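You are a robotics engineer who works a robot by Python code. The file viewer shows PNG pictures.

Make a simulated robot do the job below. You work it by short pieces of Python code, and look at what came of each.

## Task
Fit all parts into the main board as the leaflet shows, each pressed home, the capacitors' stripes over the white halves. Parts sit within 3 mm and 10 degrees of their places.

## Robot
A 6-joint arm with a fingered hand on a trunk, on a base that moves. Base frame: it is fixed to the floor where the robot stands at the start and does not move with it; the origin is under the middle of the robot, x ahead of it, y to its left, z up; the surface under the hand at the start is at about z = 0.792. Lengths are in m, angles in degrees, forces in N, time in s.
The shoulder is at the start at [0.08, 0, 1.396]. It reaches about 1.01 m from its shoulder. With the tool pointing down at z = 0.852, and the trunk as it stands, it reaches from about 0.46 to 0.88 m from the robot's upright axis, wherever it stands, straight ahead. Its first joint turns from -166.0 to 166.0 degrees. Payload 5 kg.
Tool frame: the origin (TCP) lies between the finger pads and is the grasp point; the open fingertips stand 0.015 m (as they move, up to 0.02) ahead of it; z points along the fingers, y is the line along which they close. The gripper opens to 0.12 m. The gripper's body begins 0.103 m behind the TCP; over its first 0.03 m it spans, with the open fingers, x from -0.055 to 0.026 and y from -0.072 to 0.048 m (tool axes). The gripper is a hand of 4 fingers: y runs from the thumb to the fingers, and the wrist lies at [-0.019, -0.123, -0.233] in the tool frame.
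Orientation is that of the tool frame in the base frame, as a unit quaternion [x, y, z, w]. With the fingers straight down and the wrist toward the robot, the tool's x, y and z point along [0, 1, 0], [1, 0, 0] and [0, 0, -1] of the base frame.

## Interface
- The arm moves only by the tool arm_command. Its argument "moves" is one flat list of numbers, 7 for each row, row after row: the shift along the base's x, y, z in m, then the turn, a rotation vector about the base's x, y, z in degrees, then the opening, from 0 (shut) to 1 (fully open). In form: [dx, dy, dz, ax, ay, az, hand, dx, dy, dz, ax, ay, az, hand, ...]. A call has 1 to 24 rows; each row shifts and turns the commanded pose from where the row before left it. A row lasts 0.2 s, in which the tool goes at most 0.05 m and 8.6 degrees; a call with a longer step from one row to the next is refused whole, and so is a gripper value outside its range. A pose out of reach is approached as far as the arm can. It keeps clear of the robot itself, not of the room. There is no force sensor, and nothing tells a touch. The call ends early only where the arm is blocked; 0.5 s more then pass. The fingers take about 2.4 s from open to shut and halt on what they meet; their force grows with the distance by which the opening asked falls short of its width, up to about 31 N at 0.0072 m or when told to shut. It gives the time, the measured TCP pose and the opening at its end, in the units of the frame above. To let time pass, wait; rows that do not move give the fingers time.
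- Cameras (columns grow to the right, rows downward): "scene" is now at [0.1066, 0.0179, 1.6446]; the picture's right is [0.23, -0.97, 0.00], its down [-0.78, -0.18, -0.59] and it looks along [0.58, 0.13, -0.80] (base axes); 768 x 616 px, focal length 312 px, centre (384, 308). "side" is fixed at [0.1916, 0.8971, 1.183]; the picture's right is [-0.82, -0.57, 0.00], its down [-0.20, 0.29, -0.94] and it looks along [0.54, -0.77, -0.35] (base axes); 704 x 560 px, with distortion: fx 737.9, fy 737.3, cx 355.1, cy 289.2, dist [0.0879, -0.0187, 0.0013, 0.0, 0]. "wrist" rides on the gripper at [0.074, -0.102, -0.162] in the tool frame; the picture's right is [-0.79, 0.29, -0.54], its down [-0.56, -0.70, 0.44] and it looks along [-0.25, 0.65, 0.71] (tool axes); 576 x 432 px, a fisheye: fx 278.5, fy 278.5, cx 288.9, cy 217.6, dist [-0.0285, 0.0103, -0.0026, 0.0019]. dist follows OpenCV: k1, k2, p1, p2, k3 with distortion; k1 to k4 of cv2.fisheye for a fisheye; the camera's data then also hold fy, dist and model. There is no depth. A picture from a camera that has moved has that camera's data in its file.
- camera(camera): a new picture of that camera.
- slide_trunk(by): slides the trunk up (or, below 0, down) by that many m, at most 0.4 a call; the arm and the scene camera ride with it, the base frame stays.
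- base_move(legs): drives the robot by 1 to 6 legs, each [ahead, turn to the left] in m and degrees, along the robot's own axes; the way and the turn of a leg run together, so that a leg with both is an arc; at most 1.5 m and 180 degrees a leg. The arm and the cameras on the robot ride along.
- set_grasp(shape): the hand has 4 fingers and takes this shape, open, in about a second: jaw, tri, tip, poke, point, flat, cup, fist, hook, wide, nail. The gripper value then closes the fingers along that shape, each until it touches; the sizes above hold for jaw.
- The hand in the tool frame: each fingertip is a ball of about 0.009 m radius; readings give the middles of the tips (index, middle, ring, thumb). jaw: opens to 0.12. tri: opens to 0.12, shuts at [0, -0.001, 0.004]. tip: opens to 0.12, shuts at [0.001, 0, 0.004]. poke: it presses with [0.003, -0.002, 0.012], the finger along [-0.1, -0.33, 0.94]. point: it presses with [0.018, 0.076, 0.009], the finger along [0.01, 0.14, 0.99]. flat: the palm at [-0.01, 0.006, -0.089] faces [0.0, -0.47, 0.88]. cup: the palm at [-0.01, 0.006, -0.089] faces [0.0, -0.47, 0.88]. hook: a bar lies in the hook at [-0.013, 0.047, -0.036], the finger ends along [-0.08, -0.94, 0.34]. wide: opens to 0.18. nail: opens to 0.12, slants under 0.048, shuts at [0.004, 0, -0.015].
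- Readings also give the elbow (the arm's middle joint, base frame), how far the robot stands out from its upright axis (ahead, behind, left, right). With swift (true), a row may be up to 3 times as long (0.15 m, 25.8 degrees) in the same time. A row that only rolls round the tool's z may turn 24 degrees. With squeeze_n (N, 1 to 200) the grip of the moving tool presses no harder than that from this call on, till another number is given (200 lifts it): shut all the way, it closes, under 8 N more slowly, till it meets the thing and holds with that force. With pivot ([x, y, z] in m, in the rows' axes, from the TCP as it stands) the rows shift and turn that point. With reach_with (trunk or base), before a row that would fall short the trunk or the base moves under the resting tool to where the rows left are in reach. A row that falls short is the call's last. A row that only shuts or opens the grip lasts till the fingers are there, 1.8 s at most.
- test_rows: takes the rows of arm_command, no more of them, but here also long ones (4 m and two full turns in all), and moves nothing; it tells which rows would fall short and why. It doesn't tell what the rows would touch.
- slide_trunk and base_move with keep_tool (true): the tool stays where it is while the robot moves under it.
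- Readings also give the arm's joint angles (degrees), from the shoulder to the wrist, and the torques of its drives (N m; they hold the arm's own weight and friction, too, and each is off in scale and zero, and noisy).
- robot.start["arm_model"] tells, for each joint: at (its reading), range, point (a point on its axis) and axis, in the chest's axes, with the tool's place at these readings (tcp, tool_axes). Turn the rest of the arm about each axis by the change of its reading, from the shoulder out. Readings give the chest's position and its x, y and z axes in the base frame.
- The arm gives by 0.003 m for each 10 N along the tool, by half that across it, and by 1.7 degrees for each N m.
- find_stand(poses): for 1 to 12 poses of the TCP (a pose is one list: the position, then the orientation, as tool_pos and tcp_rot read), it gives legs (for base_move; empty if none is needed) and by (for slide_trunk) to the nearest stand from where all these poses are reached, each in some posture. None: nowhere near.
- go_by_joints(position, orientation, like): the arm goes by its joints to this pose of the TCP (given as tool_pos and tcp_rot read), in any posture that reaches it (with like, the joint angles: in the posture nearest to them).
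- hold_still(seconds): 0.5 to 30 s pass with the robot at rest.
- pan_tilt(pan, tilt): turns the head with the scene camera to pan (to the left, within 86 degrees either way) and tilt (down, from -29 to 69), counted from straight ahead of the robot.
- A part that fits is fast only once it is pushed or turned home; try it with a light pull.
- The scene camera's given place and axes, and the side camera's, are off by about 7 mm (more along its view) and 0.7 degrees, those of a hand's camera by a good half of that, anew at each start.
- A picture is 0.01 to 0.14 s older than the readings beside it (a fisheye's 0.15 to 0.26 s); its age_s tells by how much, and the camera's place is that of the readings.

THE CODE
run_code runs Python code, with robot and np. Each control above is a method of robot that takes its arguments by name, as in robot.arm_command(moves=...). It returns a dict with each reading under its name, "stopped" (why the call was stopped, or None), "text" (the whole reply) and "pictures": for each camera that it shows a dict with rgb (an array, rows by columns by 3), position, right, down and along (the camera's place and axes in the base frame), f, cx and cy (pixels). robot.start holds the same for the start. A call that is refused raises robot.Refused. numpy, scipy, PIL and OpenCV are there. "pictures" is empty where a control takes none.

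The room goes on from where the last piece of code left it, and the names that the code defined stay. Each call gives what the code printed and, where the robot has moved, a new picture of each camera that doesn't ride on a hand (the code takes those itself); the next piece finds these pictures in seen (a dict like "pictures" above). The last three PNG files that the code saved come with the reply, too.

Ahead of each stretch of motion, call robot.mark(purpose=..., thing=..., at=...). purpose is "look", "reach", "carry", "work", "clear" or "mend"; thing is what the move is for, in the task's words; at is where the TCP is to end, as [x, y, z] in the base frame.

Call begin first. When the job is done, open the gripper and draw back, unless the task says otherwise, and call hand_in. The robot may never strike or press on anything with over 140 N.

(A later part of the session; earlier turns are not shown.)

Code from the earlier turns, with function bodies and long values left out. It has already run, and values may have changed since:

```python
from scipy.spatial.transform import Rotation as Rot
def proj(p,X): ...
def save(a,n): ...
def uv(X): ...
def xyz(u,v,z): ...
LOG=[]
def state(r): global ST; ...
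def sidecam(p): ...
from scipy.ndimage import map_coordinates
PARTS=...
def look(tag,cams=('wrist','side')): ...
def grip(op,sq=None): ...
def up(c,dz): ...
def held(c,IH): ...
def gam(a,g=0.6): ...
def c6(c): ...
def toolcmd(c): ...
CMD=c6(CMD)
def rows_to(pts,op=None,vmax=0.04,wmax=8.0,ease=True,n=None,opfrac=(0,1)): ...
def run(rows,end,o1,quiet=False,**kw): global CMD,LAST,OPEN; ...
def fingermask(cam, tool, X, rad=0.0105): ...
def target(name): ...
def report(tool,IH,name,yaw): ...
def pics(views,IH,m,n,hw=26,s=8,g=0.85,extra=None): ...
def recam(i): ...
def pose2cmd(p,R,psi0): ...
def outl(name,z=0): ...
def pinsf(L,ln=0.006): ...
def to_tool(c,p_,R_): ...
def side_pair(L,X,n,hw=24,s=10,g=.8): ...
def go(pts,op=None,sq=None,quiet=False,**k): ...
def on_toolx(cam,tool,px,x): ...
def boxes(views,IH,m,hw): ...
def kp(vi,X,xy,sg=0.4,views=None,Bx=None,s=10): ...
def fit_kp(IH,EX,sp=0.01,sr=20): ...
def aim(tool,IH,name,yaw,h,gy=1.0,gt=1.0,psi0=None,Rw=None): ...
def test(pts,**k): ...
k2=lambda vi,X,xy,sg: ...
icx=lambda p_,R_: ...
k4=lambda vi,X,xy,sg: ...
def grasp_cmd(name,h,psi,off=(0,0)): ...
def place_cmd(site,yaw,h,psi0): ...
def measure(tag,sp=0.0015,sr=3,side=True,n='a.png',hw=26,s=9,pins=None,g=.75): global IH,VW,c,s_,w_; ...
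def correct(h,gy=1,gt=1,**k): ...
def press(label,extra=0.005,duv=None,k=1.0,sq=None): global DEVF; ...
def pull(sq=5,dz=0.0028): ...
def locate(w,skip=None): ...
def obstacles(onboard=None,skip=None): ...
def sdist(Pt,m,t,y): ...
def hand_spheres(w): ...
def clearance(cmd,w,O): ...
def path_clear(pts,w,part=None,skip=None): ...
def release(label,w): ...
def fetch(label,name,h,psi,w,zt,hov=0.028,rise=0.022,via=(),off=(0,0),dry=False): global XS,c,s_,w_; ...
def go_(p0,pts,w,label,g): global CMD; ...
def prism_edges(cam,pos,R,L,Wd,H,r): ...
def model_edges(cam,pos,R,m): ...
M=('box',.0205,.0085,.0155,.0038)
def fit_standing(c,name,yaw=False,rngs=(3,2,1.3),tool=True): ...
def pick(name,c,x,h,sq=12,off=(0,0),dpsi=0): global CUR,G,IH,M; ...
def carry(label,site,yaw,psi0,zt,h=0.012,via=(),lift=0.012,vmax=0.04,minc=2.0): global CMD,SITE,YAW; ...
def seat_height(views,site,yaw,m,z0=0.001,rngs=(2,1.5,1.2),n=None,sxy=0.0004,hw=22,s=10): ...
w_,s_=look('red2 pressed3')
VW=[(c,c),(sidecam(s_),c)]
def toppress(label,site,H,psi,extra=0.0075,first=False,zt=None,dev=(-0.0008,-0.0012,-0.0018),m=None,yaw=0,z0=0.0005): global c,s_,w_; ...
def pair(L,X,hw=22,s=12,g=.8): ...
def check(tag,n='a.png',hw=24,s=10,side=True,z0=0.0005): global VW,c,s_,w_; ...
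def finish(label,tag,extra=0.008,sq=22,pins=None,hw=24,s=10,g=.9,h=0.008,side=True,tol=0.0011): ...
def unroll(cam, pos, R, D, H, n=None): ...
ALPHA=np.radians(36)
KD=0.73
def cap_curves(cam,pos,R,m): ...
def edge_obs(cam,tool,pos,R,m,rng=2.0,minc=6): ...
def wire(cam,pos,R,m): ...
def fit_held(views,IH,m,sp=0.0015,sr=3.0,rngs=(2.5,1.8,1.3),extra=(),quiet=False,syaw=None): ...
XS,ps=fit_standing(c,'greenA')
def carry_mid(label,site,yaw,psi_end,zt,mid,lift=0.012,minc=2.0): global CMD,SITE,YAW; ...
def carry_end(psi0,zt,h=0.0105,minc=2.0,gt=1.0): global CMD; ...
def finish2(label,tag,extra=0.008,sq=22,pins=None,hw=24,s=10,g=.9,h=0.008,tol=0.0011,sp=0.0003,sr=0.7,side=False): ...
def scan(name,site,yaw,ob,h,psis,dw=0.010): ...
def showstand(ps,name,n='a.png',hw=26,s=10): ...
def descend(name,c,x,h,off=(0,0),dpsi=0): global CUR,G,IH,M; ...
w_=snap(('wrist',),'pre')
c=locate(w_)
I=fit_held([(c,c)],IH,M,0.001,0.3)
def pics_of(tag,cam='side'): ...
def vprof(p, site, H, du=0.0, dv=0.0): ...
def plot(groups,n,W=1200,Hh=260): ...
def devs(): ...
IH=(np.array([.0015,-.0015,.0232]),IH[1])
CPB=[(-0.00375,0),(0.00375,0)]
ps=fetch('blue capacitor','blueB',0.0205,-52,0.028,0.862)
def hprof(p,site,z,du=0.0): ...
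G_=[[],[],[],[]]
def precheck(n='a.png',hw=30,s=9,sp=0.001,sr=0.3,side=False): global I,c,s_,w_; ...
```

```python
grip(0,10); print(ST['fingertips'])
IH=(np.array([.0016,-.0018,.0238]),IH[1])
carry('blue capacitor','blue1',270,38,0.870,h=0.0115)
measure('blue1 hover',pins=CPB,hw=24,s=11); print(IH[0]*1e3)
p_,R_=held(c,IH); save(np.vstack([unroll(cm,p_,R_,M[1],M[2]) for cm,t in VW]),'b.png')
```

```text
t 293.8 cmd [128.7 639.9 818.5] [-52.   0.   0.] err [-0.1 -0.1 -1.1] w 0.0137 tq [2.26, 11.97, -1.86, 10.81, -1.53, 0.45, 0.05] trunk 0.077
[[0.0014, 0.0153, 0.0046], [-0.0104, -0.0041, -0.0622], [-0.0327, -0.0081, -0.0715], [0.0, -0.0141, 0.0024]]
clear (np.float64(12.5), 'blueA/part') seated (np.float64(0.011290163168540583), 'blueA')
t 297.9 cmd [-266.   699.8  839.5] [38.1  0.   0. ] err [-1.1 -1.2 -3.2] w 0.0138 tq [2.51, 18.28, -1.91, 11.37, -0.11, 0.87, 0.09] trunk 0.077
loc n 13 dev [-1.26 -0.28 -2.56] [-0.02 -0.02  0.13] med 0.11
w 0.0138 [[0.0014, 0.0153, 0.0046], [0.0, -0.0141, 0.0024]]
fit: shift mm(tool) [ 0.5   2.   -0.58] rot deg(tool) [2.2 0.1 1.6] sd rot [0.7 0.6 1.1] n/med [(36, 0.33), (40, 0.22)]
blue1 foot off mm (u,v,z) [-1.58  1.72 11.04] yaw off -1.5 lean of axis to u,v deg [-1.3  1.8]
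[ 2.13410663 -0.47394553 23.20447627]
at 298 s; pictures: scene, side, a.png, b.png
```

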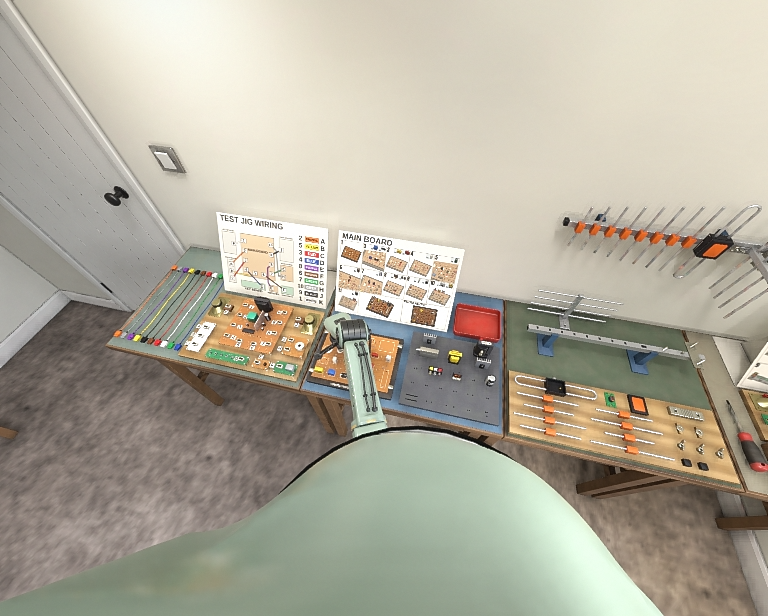

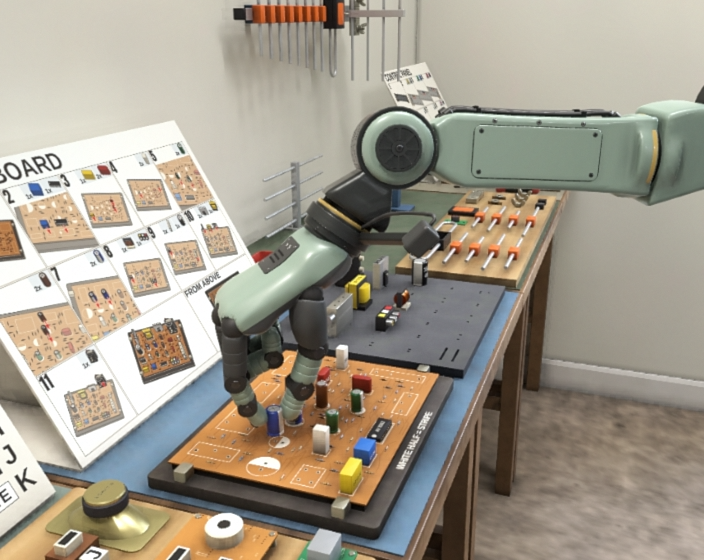

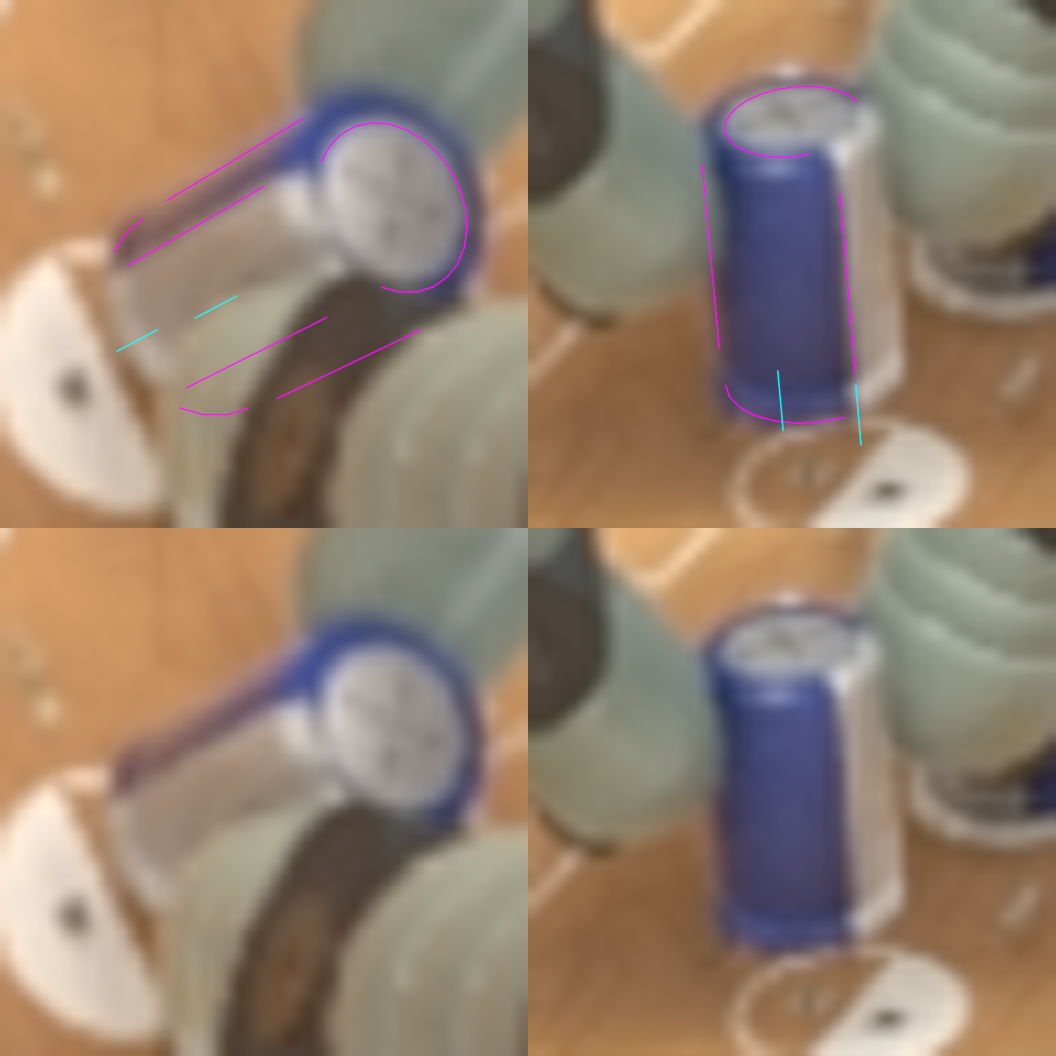

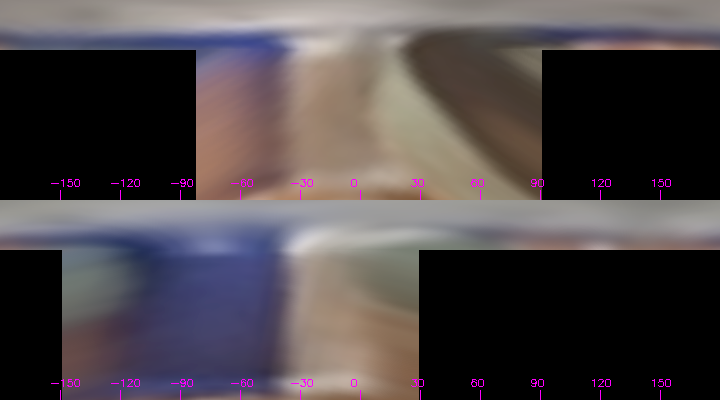

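```python
finish('blue capacitor','blue1',pins=CPB,hw=24,s=11)
```

```text
t 299.2 cmd [-263.9  697.4  836.4] [39.6  1.8  1.3] err [-1.  -0.3 -2.6] w 0.0138 tq [2.44, 18.71, -1.67, 10.81, -0.14, 0.84, 0.1] trunk 0.077
loc n 13 dev [-0.94  0.27 -1.87] [0.   0.02 0.02] med 0.11
w 0.0138 [[0.0014, 0.0153, 0.0046], [0.0, -0.0141, 0.0024]]
fit: shift mm(tool) [ 0.04 -0.06 -0.09] rot deg(tool) [-0.3 -0.1  0. ] sd rot [0.6 0.6 1.1] n/med [(36, 0.39), (40, 0.29)]
blue1 foot off mm (u,v,z) [0.27 0.57 8.78] yaw off -0.1 lean of axis to u,v deg [ 0.2 -0.3]
t 301.2 cmd [-264.1  697.   819.6] [39.6  1.8  1.3] err [-1.8  2.2 11.3] w 0.0131 tq [1.41, 7.56, -2.0, 1.96, -1.09, -0.89, -0.22] trunk 0.077
loc n 11 dev [-2.76  3.04 10.09] [ 0.03  0.19 -0.07] med 0.1
w 0.0132 load N ~ 39.9 tool over board 27.1 foot if unmoved [-1.8  3.   4. ]
blue1 seat mm [-0.12 -0.87  2.68] [20, 16]
NOT DOWN
at 302 s; pictures: scene, side, a.png, b.png
```

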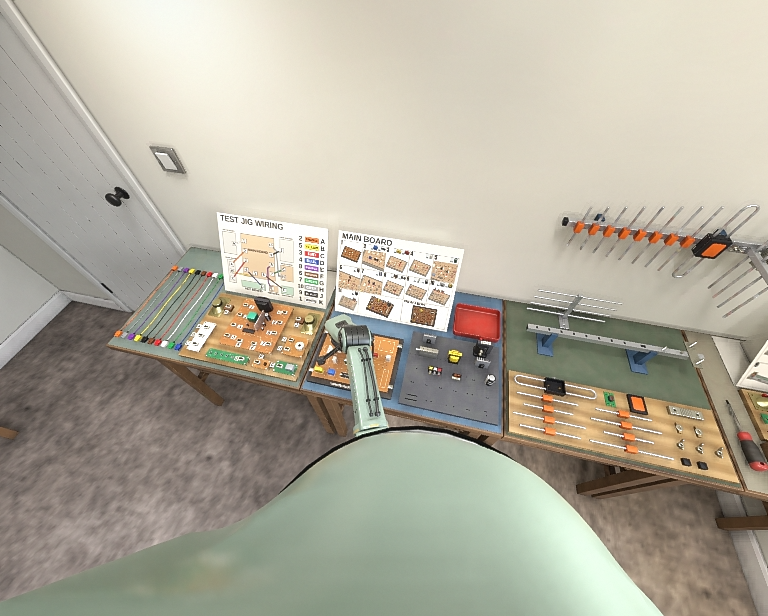

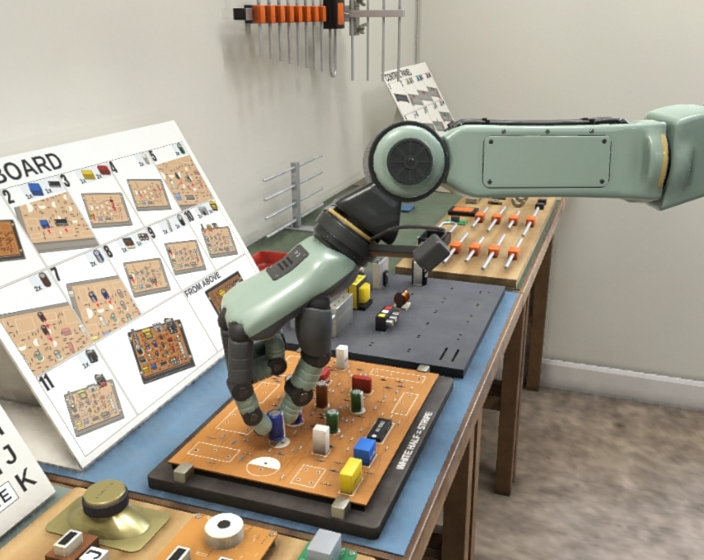

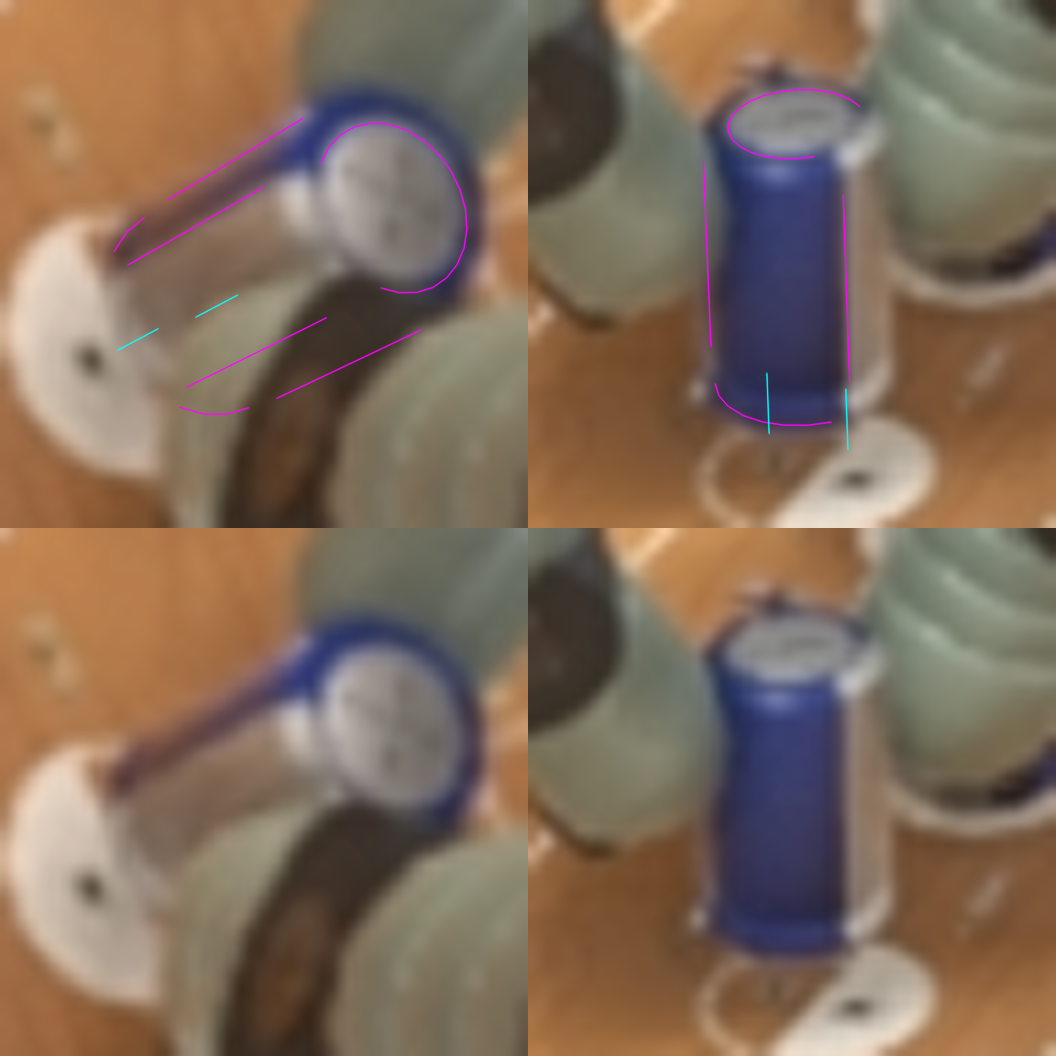

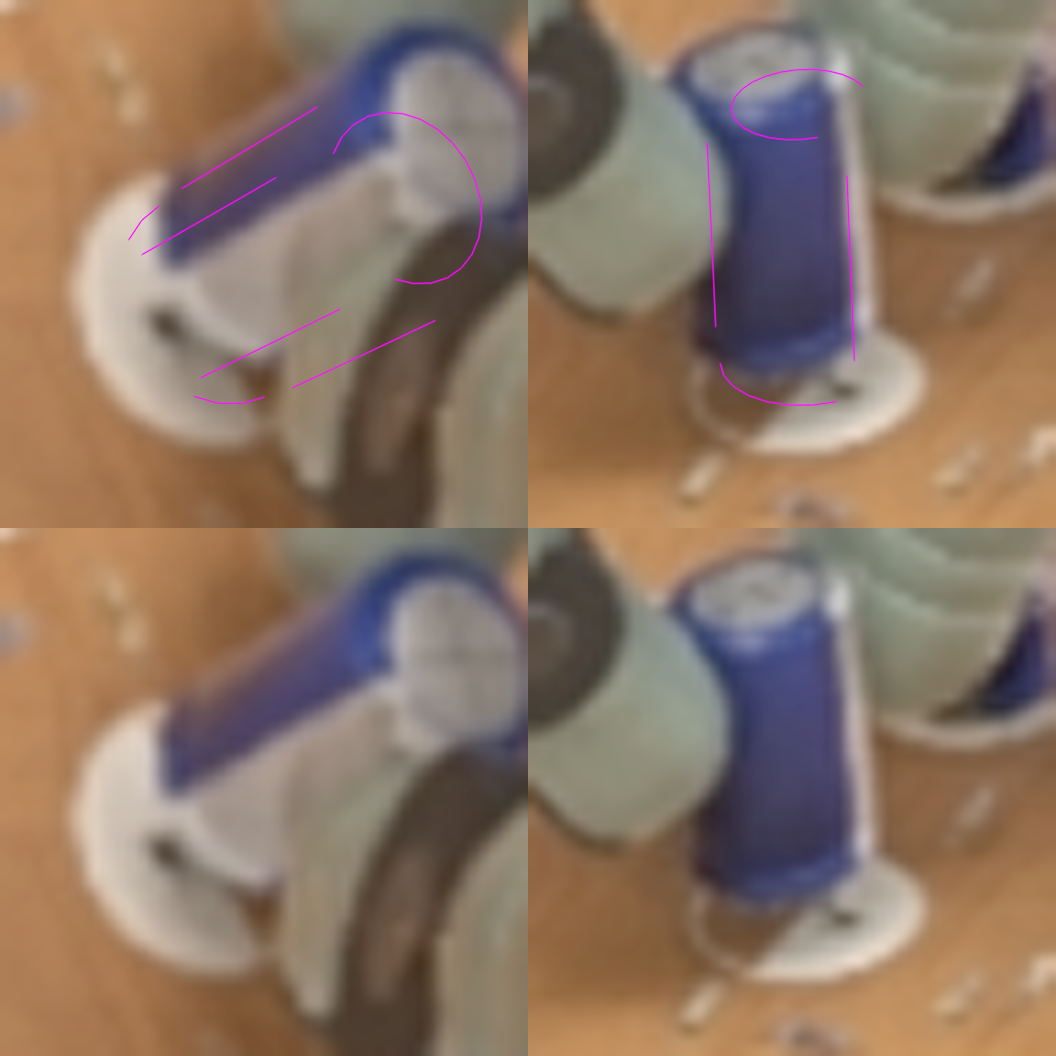

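```python
VP=VW; cP=c
robot.mark(purpose='mend',thing='blue capacitor',at=xyz(*up(CMD,0.017)[:3]).tolist())
go([up(CMD,0.0165)],vmax=0.005,ease=False,sq=14)
IH1=(IH[0]+[0,0,-0.001],IH[1]@Rot.from_euler('z',15,degrees=True).as_matrix()); IH=IH1
measure('blue1 again',sp=0.002,sr=5,pins=CPB,hw=26,s=10); print(IH[0]*1e3)
p_,R_=held(c,IH); save(np.vstack([unroll(cm,p_,R_,M[1],M[2]) for cm,t in VW]),'b.png')
```

```text
t 303.0 cmd [-264.1  697.   836.1] [39.6  1.8  1.3] err [-0.5 -0.9 -3. ] w 0.0117 tq [2.34, 18.51, -1.89, 10.91, -0.16, 0.8, 0.05] trunk 0.077
loc n 12 dev [-1.11  0.75 -2.59] [-0.01  0.03  0.03] med 0.1
w 0.0123 [[0.0023, 0.0148, 0.0052], [-0.0045, -0.0136, 0.0029]]
fit: shift mm(tool) [-0.69 -0.54  0.43] rot deg(tool) [ 0.9  1.4 -0.2] sd rot [0.7 0.7 1.2] n/med [(32, 0.23), (39, 0.21)]
blue1 foot off mm (u,v,z) [0.63 0.17 8.33] yaw off 15.2 lean of axis to u,v deg [0.7 1.3]
[ 1.89785388 -1.24837479 22.53636639]
at 303 s; pictures: scene, side, a.png, b.png
```

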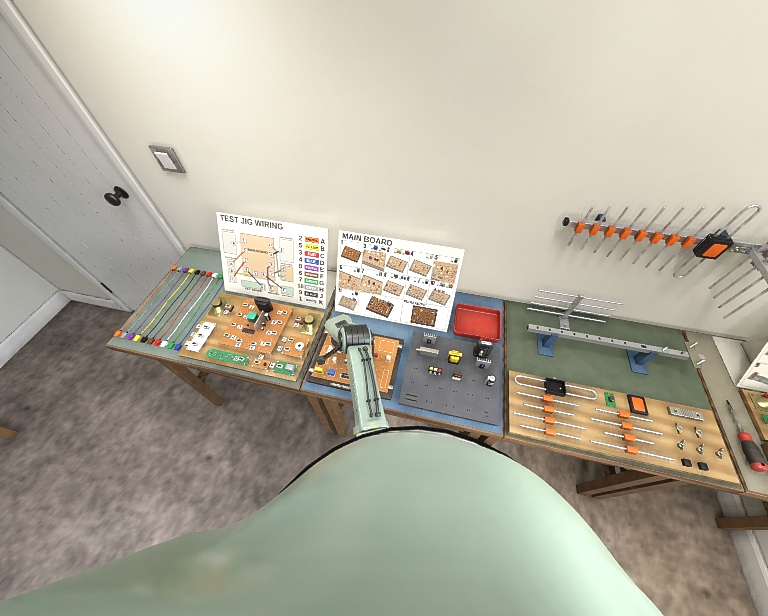

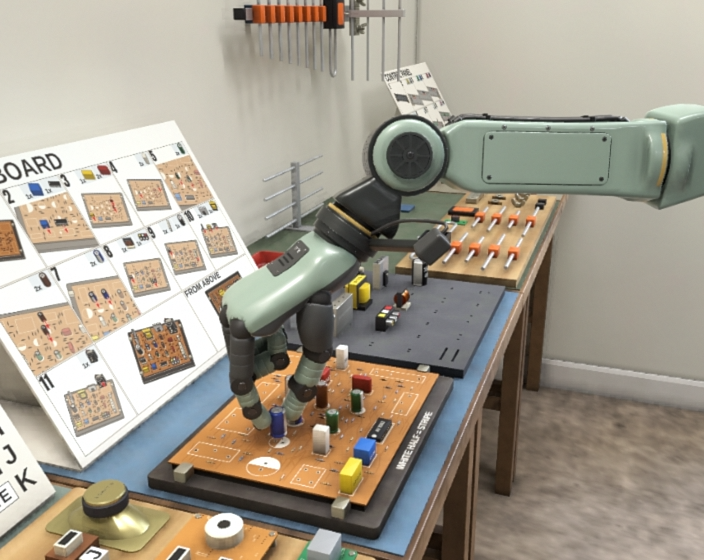

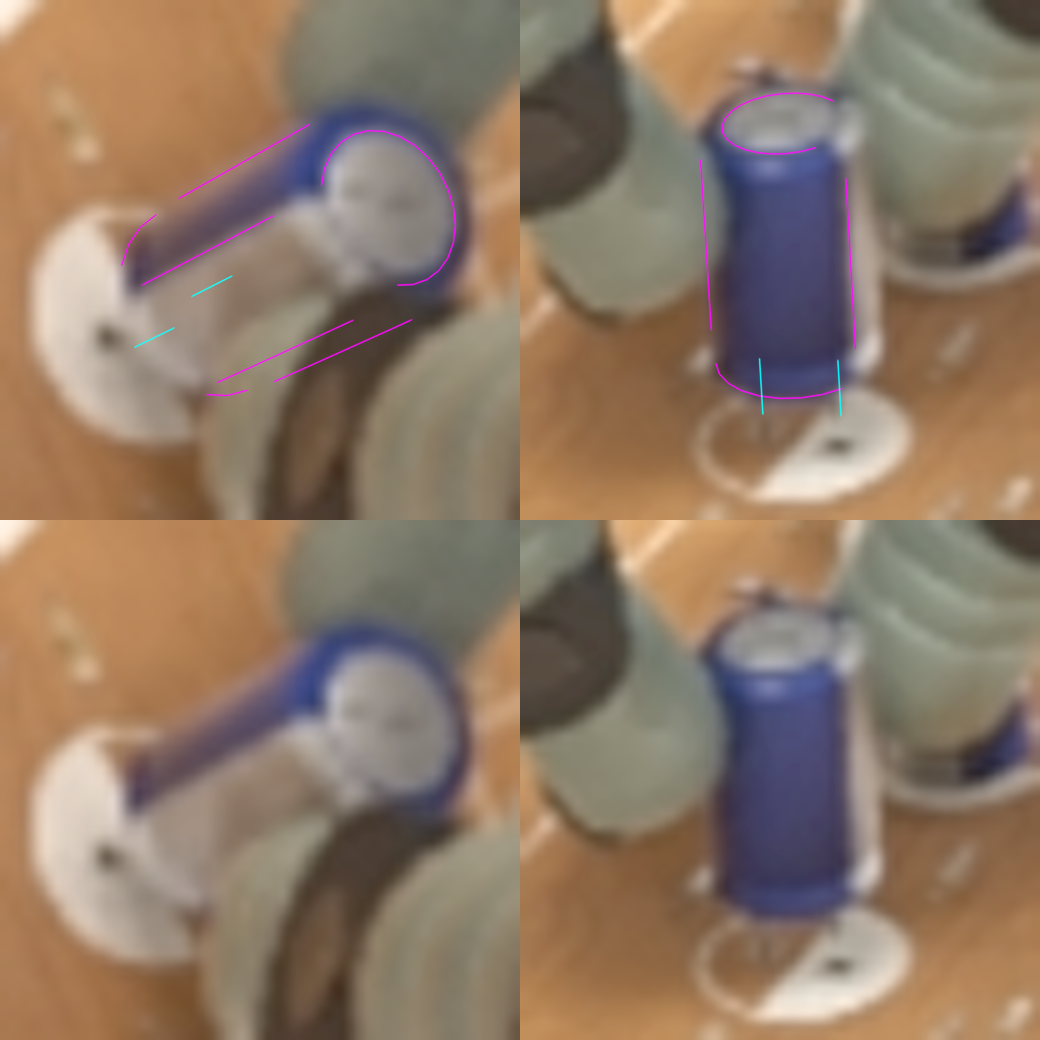

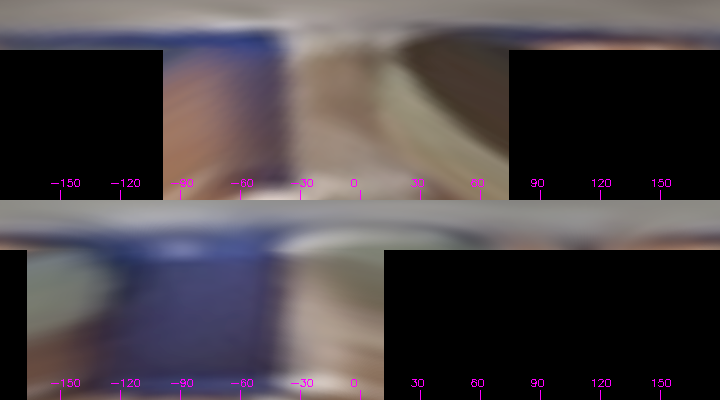

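```python
correct(0.0078)
measure('blue1 low2',sp=0.0007,sr=1.5,pins=CPB,hw=24,s=11); print(IH[0]*1e3)
p_,R_=held(c,IH); save(np.vstack([unroll(cm,p_,R_,M[1],M[2]) for cm,t in VW]),'b.png')
```

```text
t 305.0 cmd [-264.8  696.   835.7] [24.5  3.1 -0.2] err [-1.  -0.4 -2.5] w 0.0118 tq [2.68, 17.23, -2.03, 11.19, -0.65, 1.01, 0.03] trunk 0.077
loc n 12 dev [-1.07  1.18 -1.57] [ 0.04 -0.04  0.13] med 0.1
w 0.0118 [[0.0034, 0.0139, 0.0047], [-0.0053, -0.0139, 0.0033]]
fit: shift mm(tool) [ 1.14 -0.53  0.42] rot deg(tool) [ 1.9 -2.7  1.2] sd rot [0.6 0.6 1. ] n/med [(44, 0.31), (41, 0.24)]
blue1 foot off mm (u,v,z) [ 0.23 -0.67  8.38] yaw off -1.3 lean of axis to u,v deg [-3.3  0.6]
[ 2.22740375 -2.35312026 22.916445  ]
at 305 s; pictures: scene, side, a.png, b.png
```

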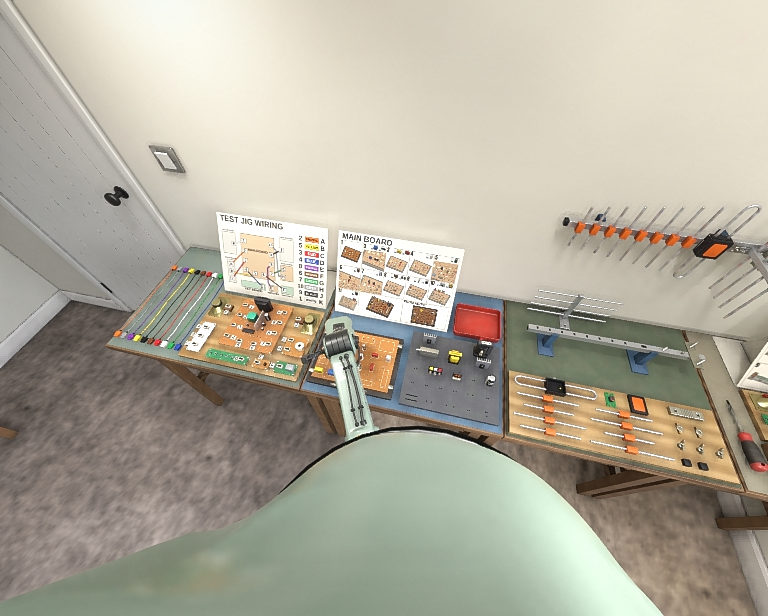

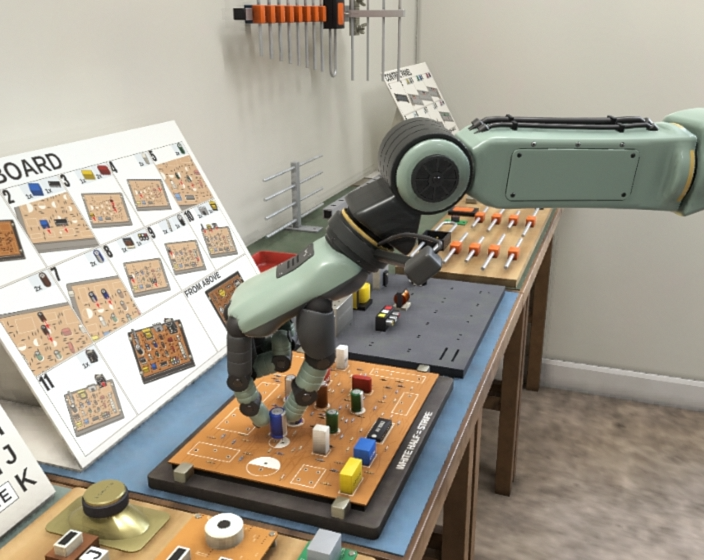

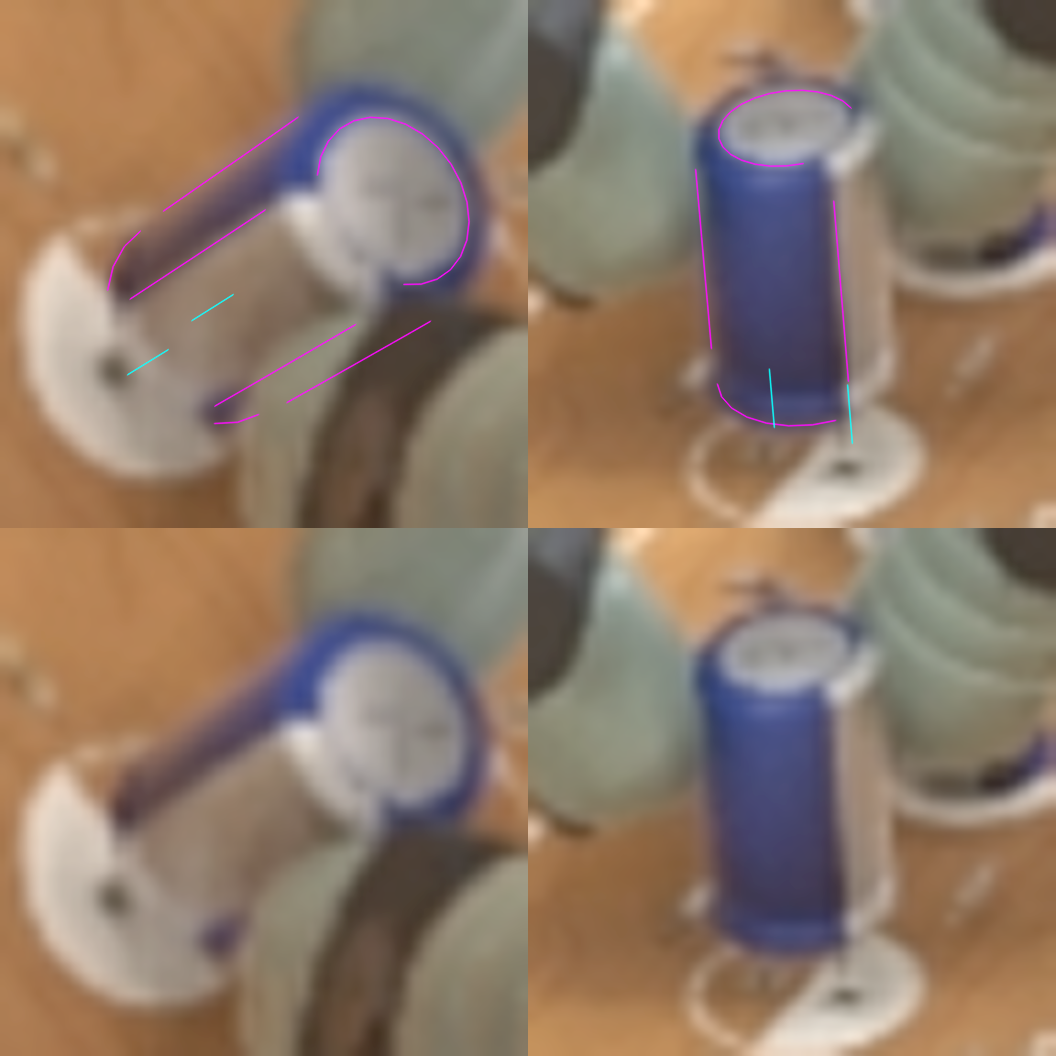

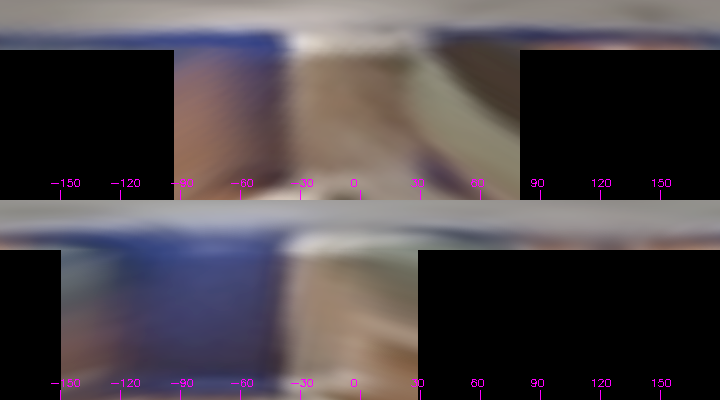

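```python
print(np.degrees(ALPHA),KD)
for a in (32,34,36,38):
    ALPHA=np.radians(a); I=fit_held(VW,IH,M,0.0015,3,rngs=(1.8,1.3,1.3)); report(c,I,SITE,YAW)
ALPHA=np.radians(35); I=fit_held(VW,IH,M,0.0015,3,rngs=(1.8,1.3,1.3))
pics(VW,I,M,'a.png',hw=20,s=13,g=.7,extra=pinsf(CPB))
print([ (p['tag'],np.round(p['st']['fingertips'][0],4).tolist(),np.round(p['st']['fingertips'][3],4).tolist()) for p in LOG[-10:] if p['cam']=='wrist'])
```

```text
36.0 0.73
fit: shift mm(tool) [-0.11 -0.06  0.01] rot deg(tool) [ 0.5 -1.4  5.1] sd rot [0.7 0.6 1. ] n/med [(47, 0.29), (40, 0.26)]
blue1 foot off mm (u,v,z) [ 0.71 -0.74  8.39] yaw off -6.5 lean of axis to u,v deg [-4.4  0.7]
fit: shift mm(tool) [-0.03 -0.05 -0.01] rot deg(tool) [ 0.3 -0.8  2.7] sd rot [0.7 0.6 1. ] n/med [(46, 0.33), (40, 0.26)]
blue1 foot off mm (u,v,z) [ 0.48 -0.73  8.4 ] yaw off -4.1 lean of axis to u,v deg [-4.   0.6]
fit: shift mm(tool) [-0.07 -0.06 -0.01] rot deg(tool) [ 0.4 -0.9  0.9] sd rot [0.7 0.6 1. ] n/med [(43, 0.31), (40, 0.26)]
blue1 foot off mm (u,v,z) [ 0.58 -0.73  8.4 ] yaw off -2.3 lean of axis to u,v deg [-4.2  0.6]
fit: shift mm(tool) [-0.11 -0.1  -0.03] rot deg(tool) [ 0.5 -1.  -0.6] sd rot [0.7 0.6 1. ] n/med [(43, 0.43), (40, 0.22)]
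blue1 foot off mm (u,v,z) [ 0.73 -0.71  8.42] yaw off -0.7 lean of axis to u,v deg [-4.4  0.5]
fit: shift mm(tool) [-0.03 -0.05 -0.02] rot deg(tool) [ 0.3 -0.7  1.7] sd rot [0.7 0.6 1. ] n/med [(46, 0.38), (40, 0.25)]
[('blue1 hover', [0.0014, 0.0153, 0.0046], [0.0, -0.0141, 0.0024]), ('blue1 low', [0.0014, 0.0153, 0.0046], [0.0, -0.0141, 0.0024]), ('blue1 pressed', [0.0082, 0.0124, 0.004], [-0.0047, -0.0116, 0.0014]), ('blue1 again', [0.0023, 0.0148, 0.0052], [-0.0045, -0.0136, 0.0029]), ('blue1 low2', [0.0034, 0.0139, 0.0047], [-0.0053, -0.0139, 0.0033])]
at 305 s; pictures: a.png
```

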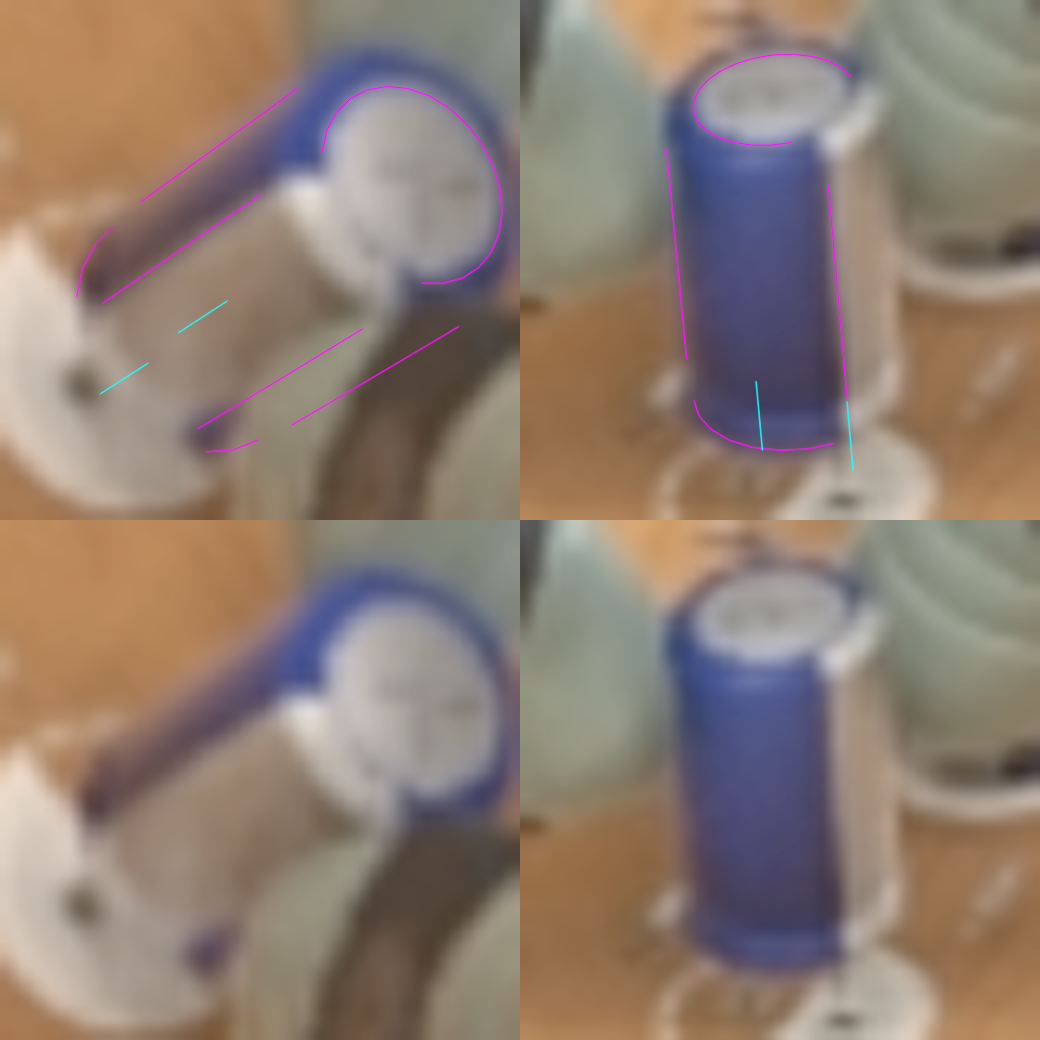

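```python
IH=(I[0]+c['tR'].T@xyz(-0.0002,0.0002,0),I[1]); report(c,IH,SITE,YAW)
correct(0.0075,gt=0.85,sq=11)
measure('blue1 low3',sp=0.001,sr=2.5,pins=CPB,hw=22,s=12); print(IH[0]*1e3)
IH=fit_held(VW,IH,M,0.001,2.5,rngs=(1.5,1.3)); report(c,IH,SITE,YAW); pics(VW,IH,M,'a.png',hw=22,s=12,g=.7,extra=pinsf(CPB))
```

```text
blue1 foot off mm (u,v,z) [ 0.27 -0.53  8.4 ] yaw off -3.0 lean of axis to u,v deg [-3.9  0.6]
t 306.5 cmd [-263.9  696.5  834.7] [27.4  3.5  3.3] err [ 0.1 -0.3 -3.4] w 0.0102 tq [2.1, 17.68, -1.79, 10.89, -0.49, 0.86, 0.08] trunk 0.077
loc n 14 dev [-0.86  1.   -1.91] [-0.06 -0.13 -0.08] med 0.12
w 0.0102 [[0.0023, 0.0149, 0.0044], [-0.0053, -0.0139, 0.0033]]
fit: shift mm(tool) [-0.01 -0.21  0.14] rot deg(tool) [ 0.9 -0.4  2. ] sd rot [0.7 0.6 1. ] n/med [(45, 0.35), (42, 0.27)]
blue1 foot off mm (u,v,z) [ 0.51 -0.63  7.01] yaw off -2.2 lean of axis to u,v deg [-1.3  1. ]
[ 2.06870719 -2.7403383  23.01027604]
fit: shift mm(tool) [-0.01  0.    0.01] rot deg(tool) [ 0.1 -0.   0.1] sd rot [0.7 0.6 1. ] n/med [(45, 0.34), (42, 0.27)]
blue1 foot off mm (u,v,z) [ 0.53 -0.64  7.  ] yaw off -2.3 lean of axis to u,v deg [-1.3  1. ]
at 307 s; pictures: scene, side, a.png
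```

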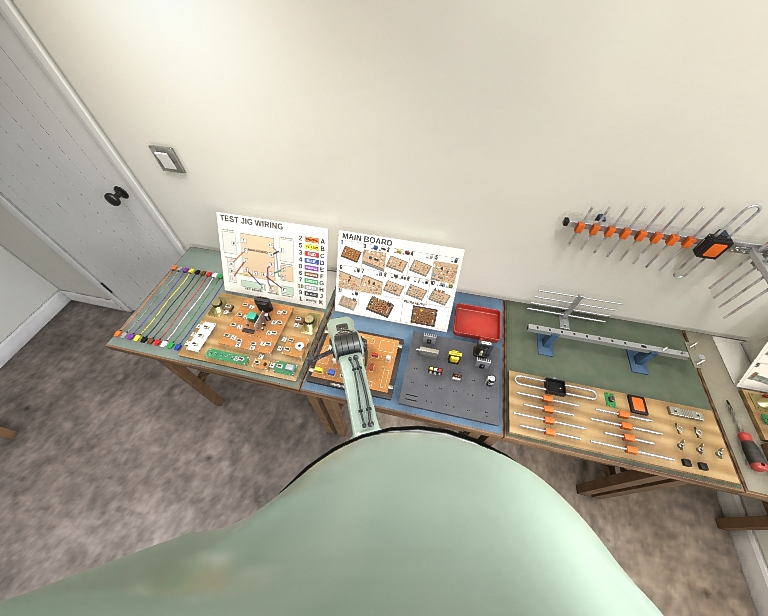

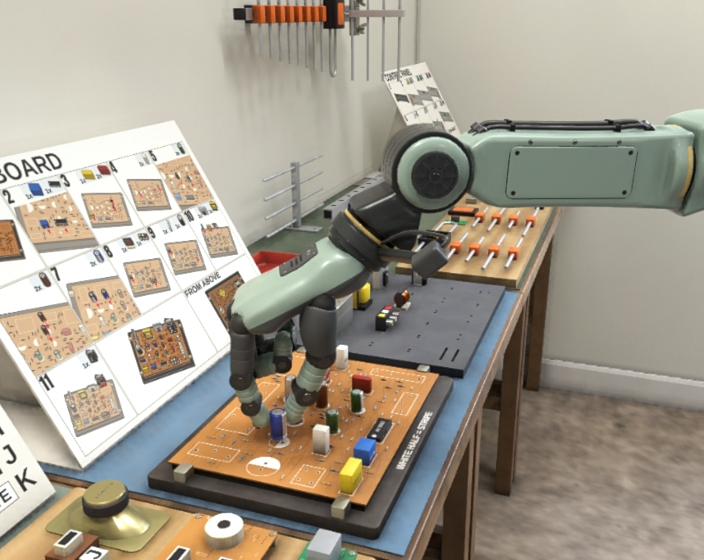

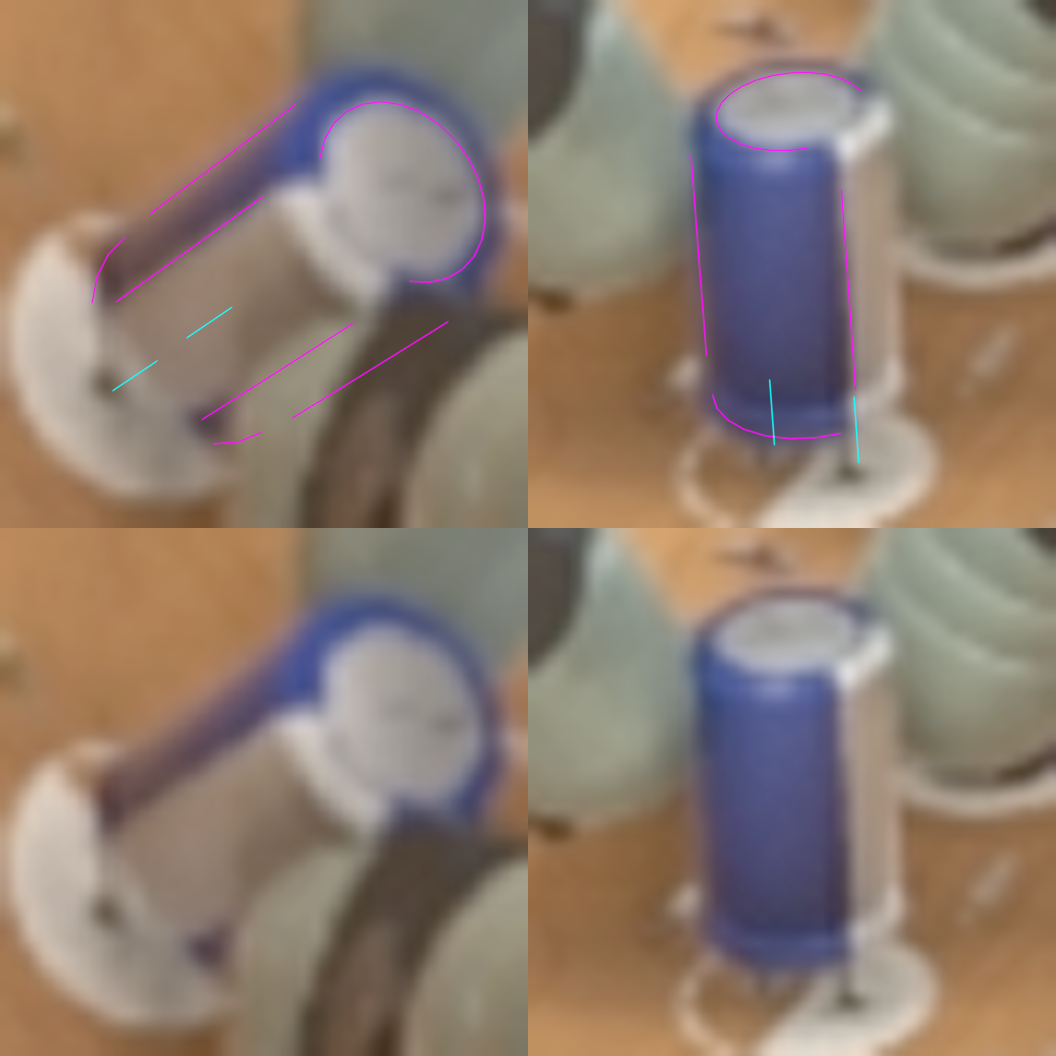

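```python
def enter(label,duv=(0,0),to=0.003,tag='entry',hw=22,s=12,pins=None,side=True,purpose='work'):
    global DEVF,c,w_,s_,VW
    d=uv(held(c,IH)[0]-target(SITE)); DEVF=uv(c['tp'])-CMD[:3]
    b=CMD+[duv[0],duv[1],-(d[2]-to),0,0,0]
    robot.mark(purpose=purpose,thing=label,at=xyz(*up(b,-to)[:3]).tolist())
    a=b.copy(); a[2]=CMD[2]-max(0,d[2]-0.0068); go([a,b],vmax=0.003,ease=False)
    w_,s_=look(tag); c=locate(w_); VW=[(c,c),(sidecam(s_),c)]
    load=(uv(c['tp'])[2]-CMD[2]-DEVF[2])/0.0003
    I=fit_held(VW if side else VW[:1],IH,M,0.001,2); d=report(c,I,SITE,YAW)[0]; print('load ~',round(load,1),[ST['fingertips'][i] for i in(0,3)])
    pics(VW,I,M,'a.png',hw=hw,s=s,g=.7,extra=pinsf(pins) if pins else None); return d,load
enter('blue capacitor',duv=(-0.0002,0),pins=CPB)
```

```text
t 307.8 cmd [-264.1  696.5  830.7] [27.4  3.5  3.3] err [-2.4  0.2  0.1] w 0.0125 tq [2.37, 15.96, -1.81, 9.72, -0.28, 0.71, 0.07] trunk 0.077
loc n 14 dev [-1.39  0.69 -0.68] [ 0.04 -0.21  0.35] med 0.12
fit: shift mm(tool) [ 0.12 -0.12 -1.04] rot deg(tool) [-1.7 -2.  -1.4] sd rot [0.6 0.6 1. ] n/med [(43, 0.34), (41, 0.22)]
blue1 foot off mm (u,v,z) [ 0.17 -0.36  5.27] yaw off -0.7 lean of axis to u,v deg [-2.4 -1.7]
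load ~ 4.1 [[0.0022, 0.014, 0.0039], [-0.0052, -0.0132, 0.0028]]
at 308 s; pictures: scene, side, a.png
```

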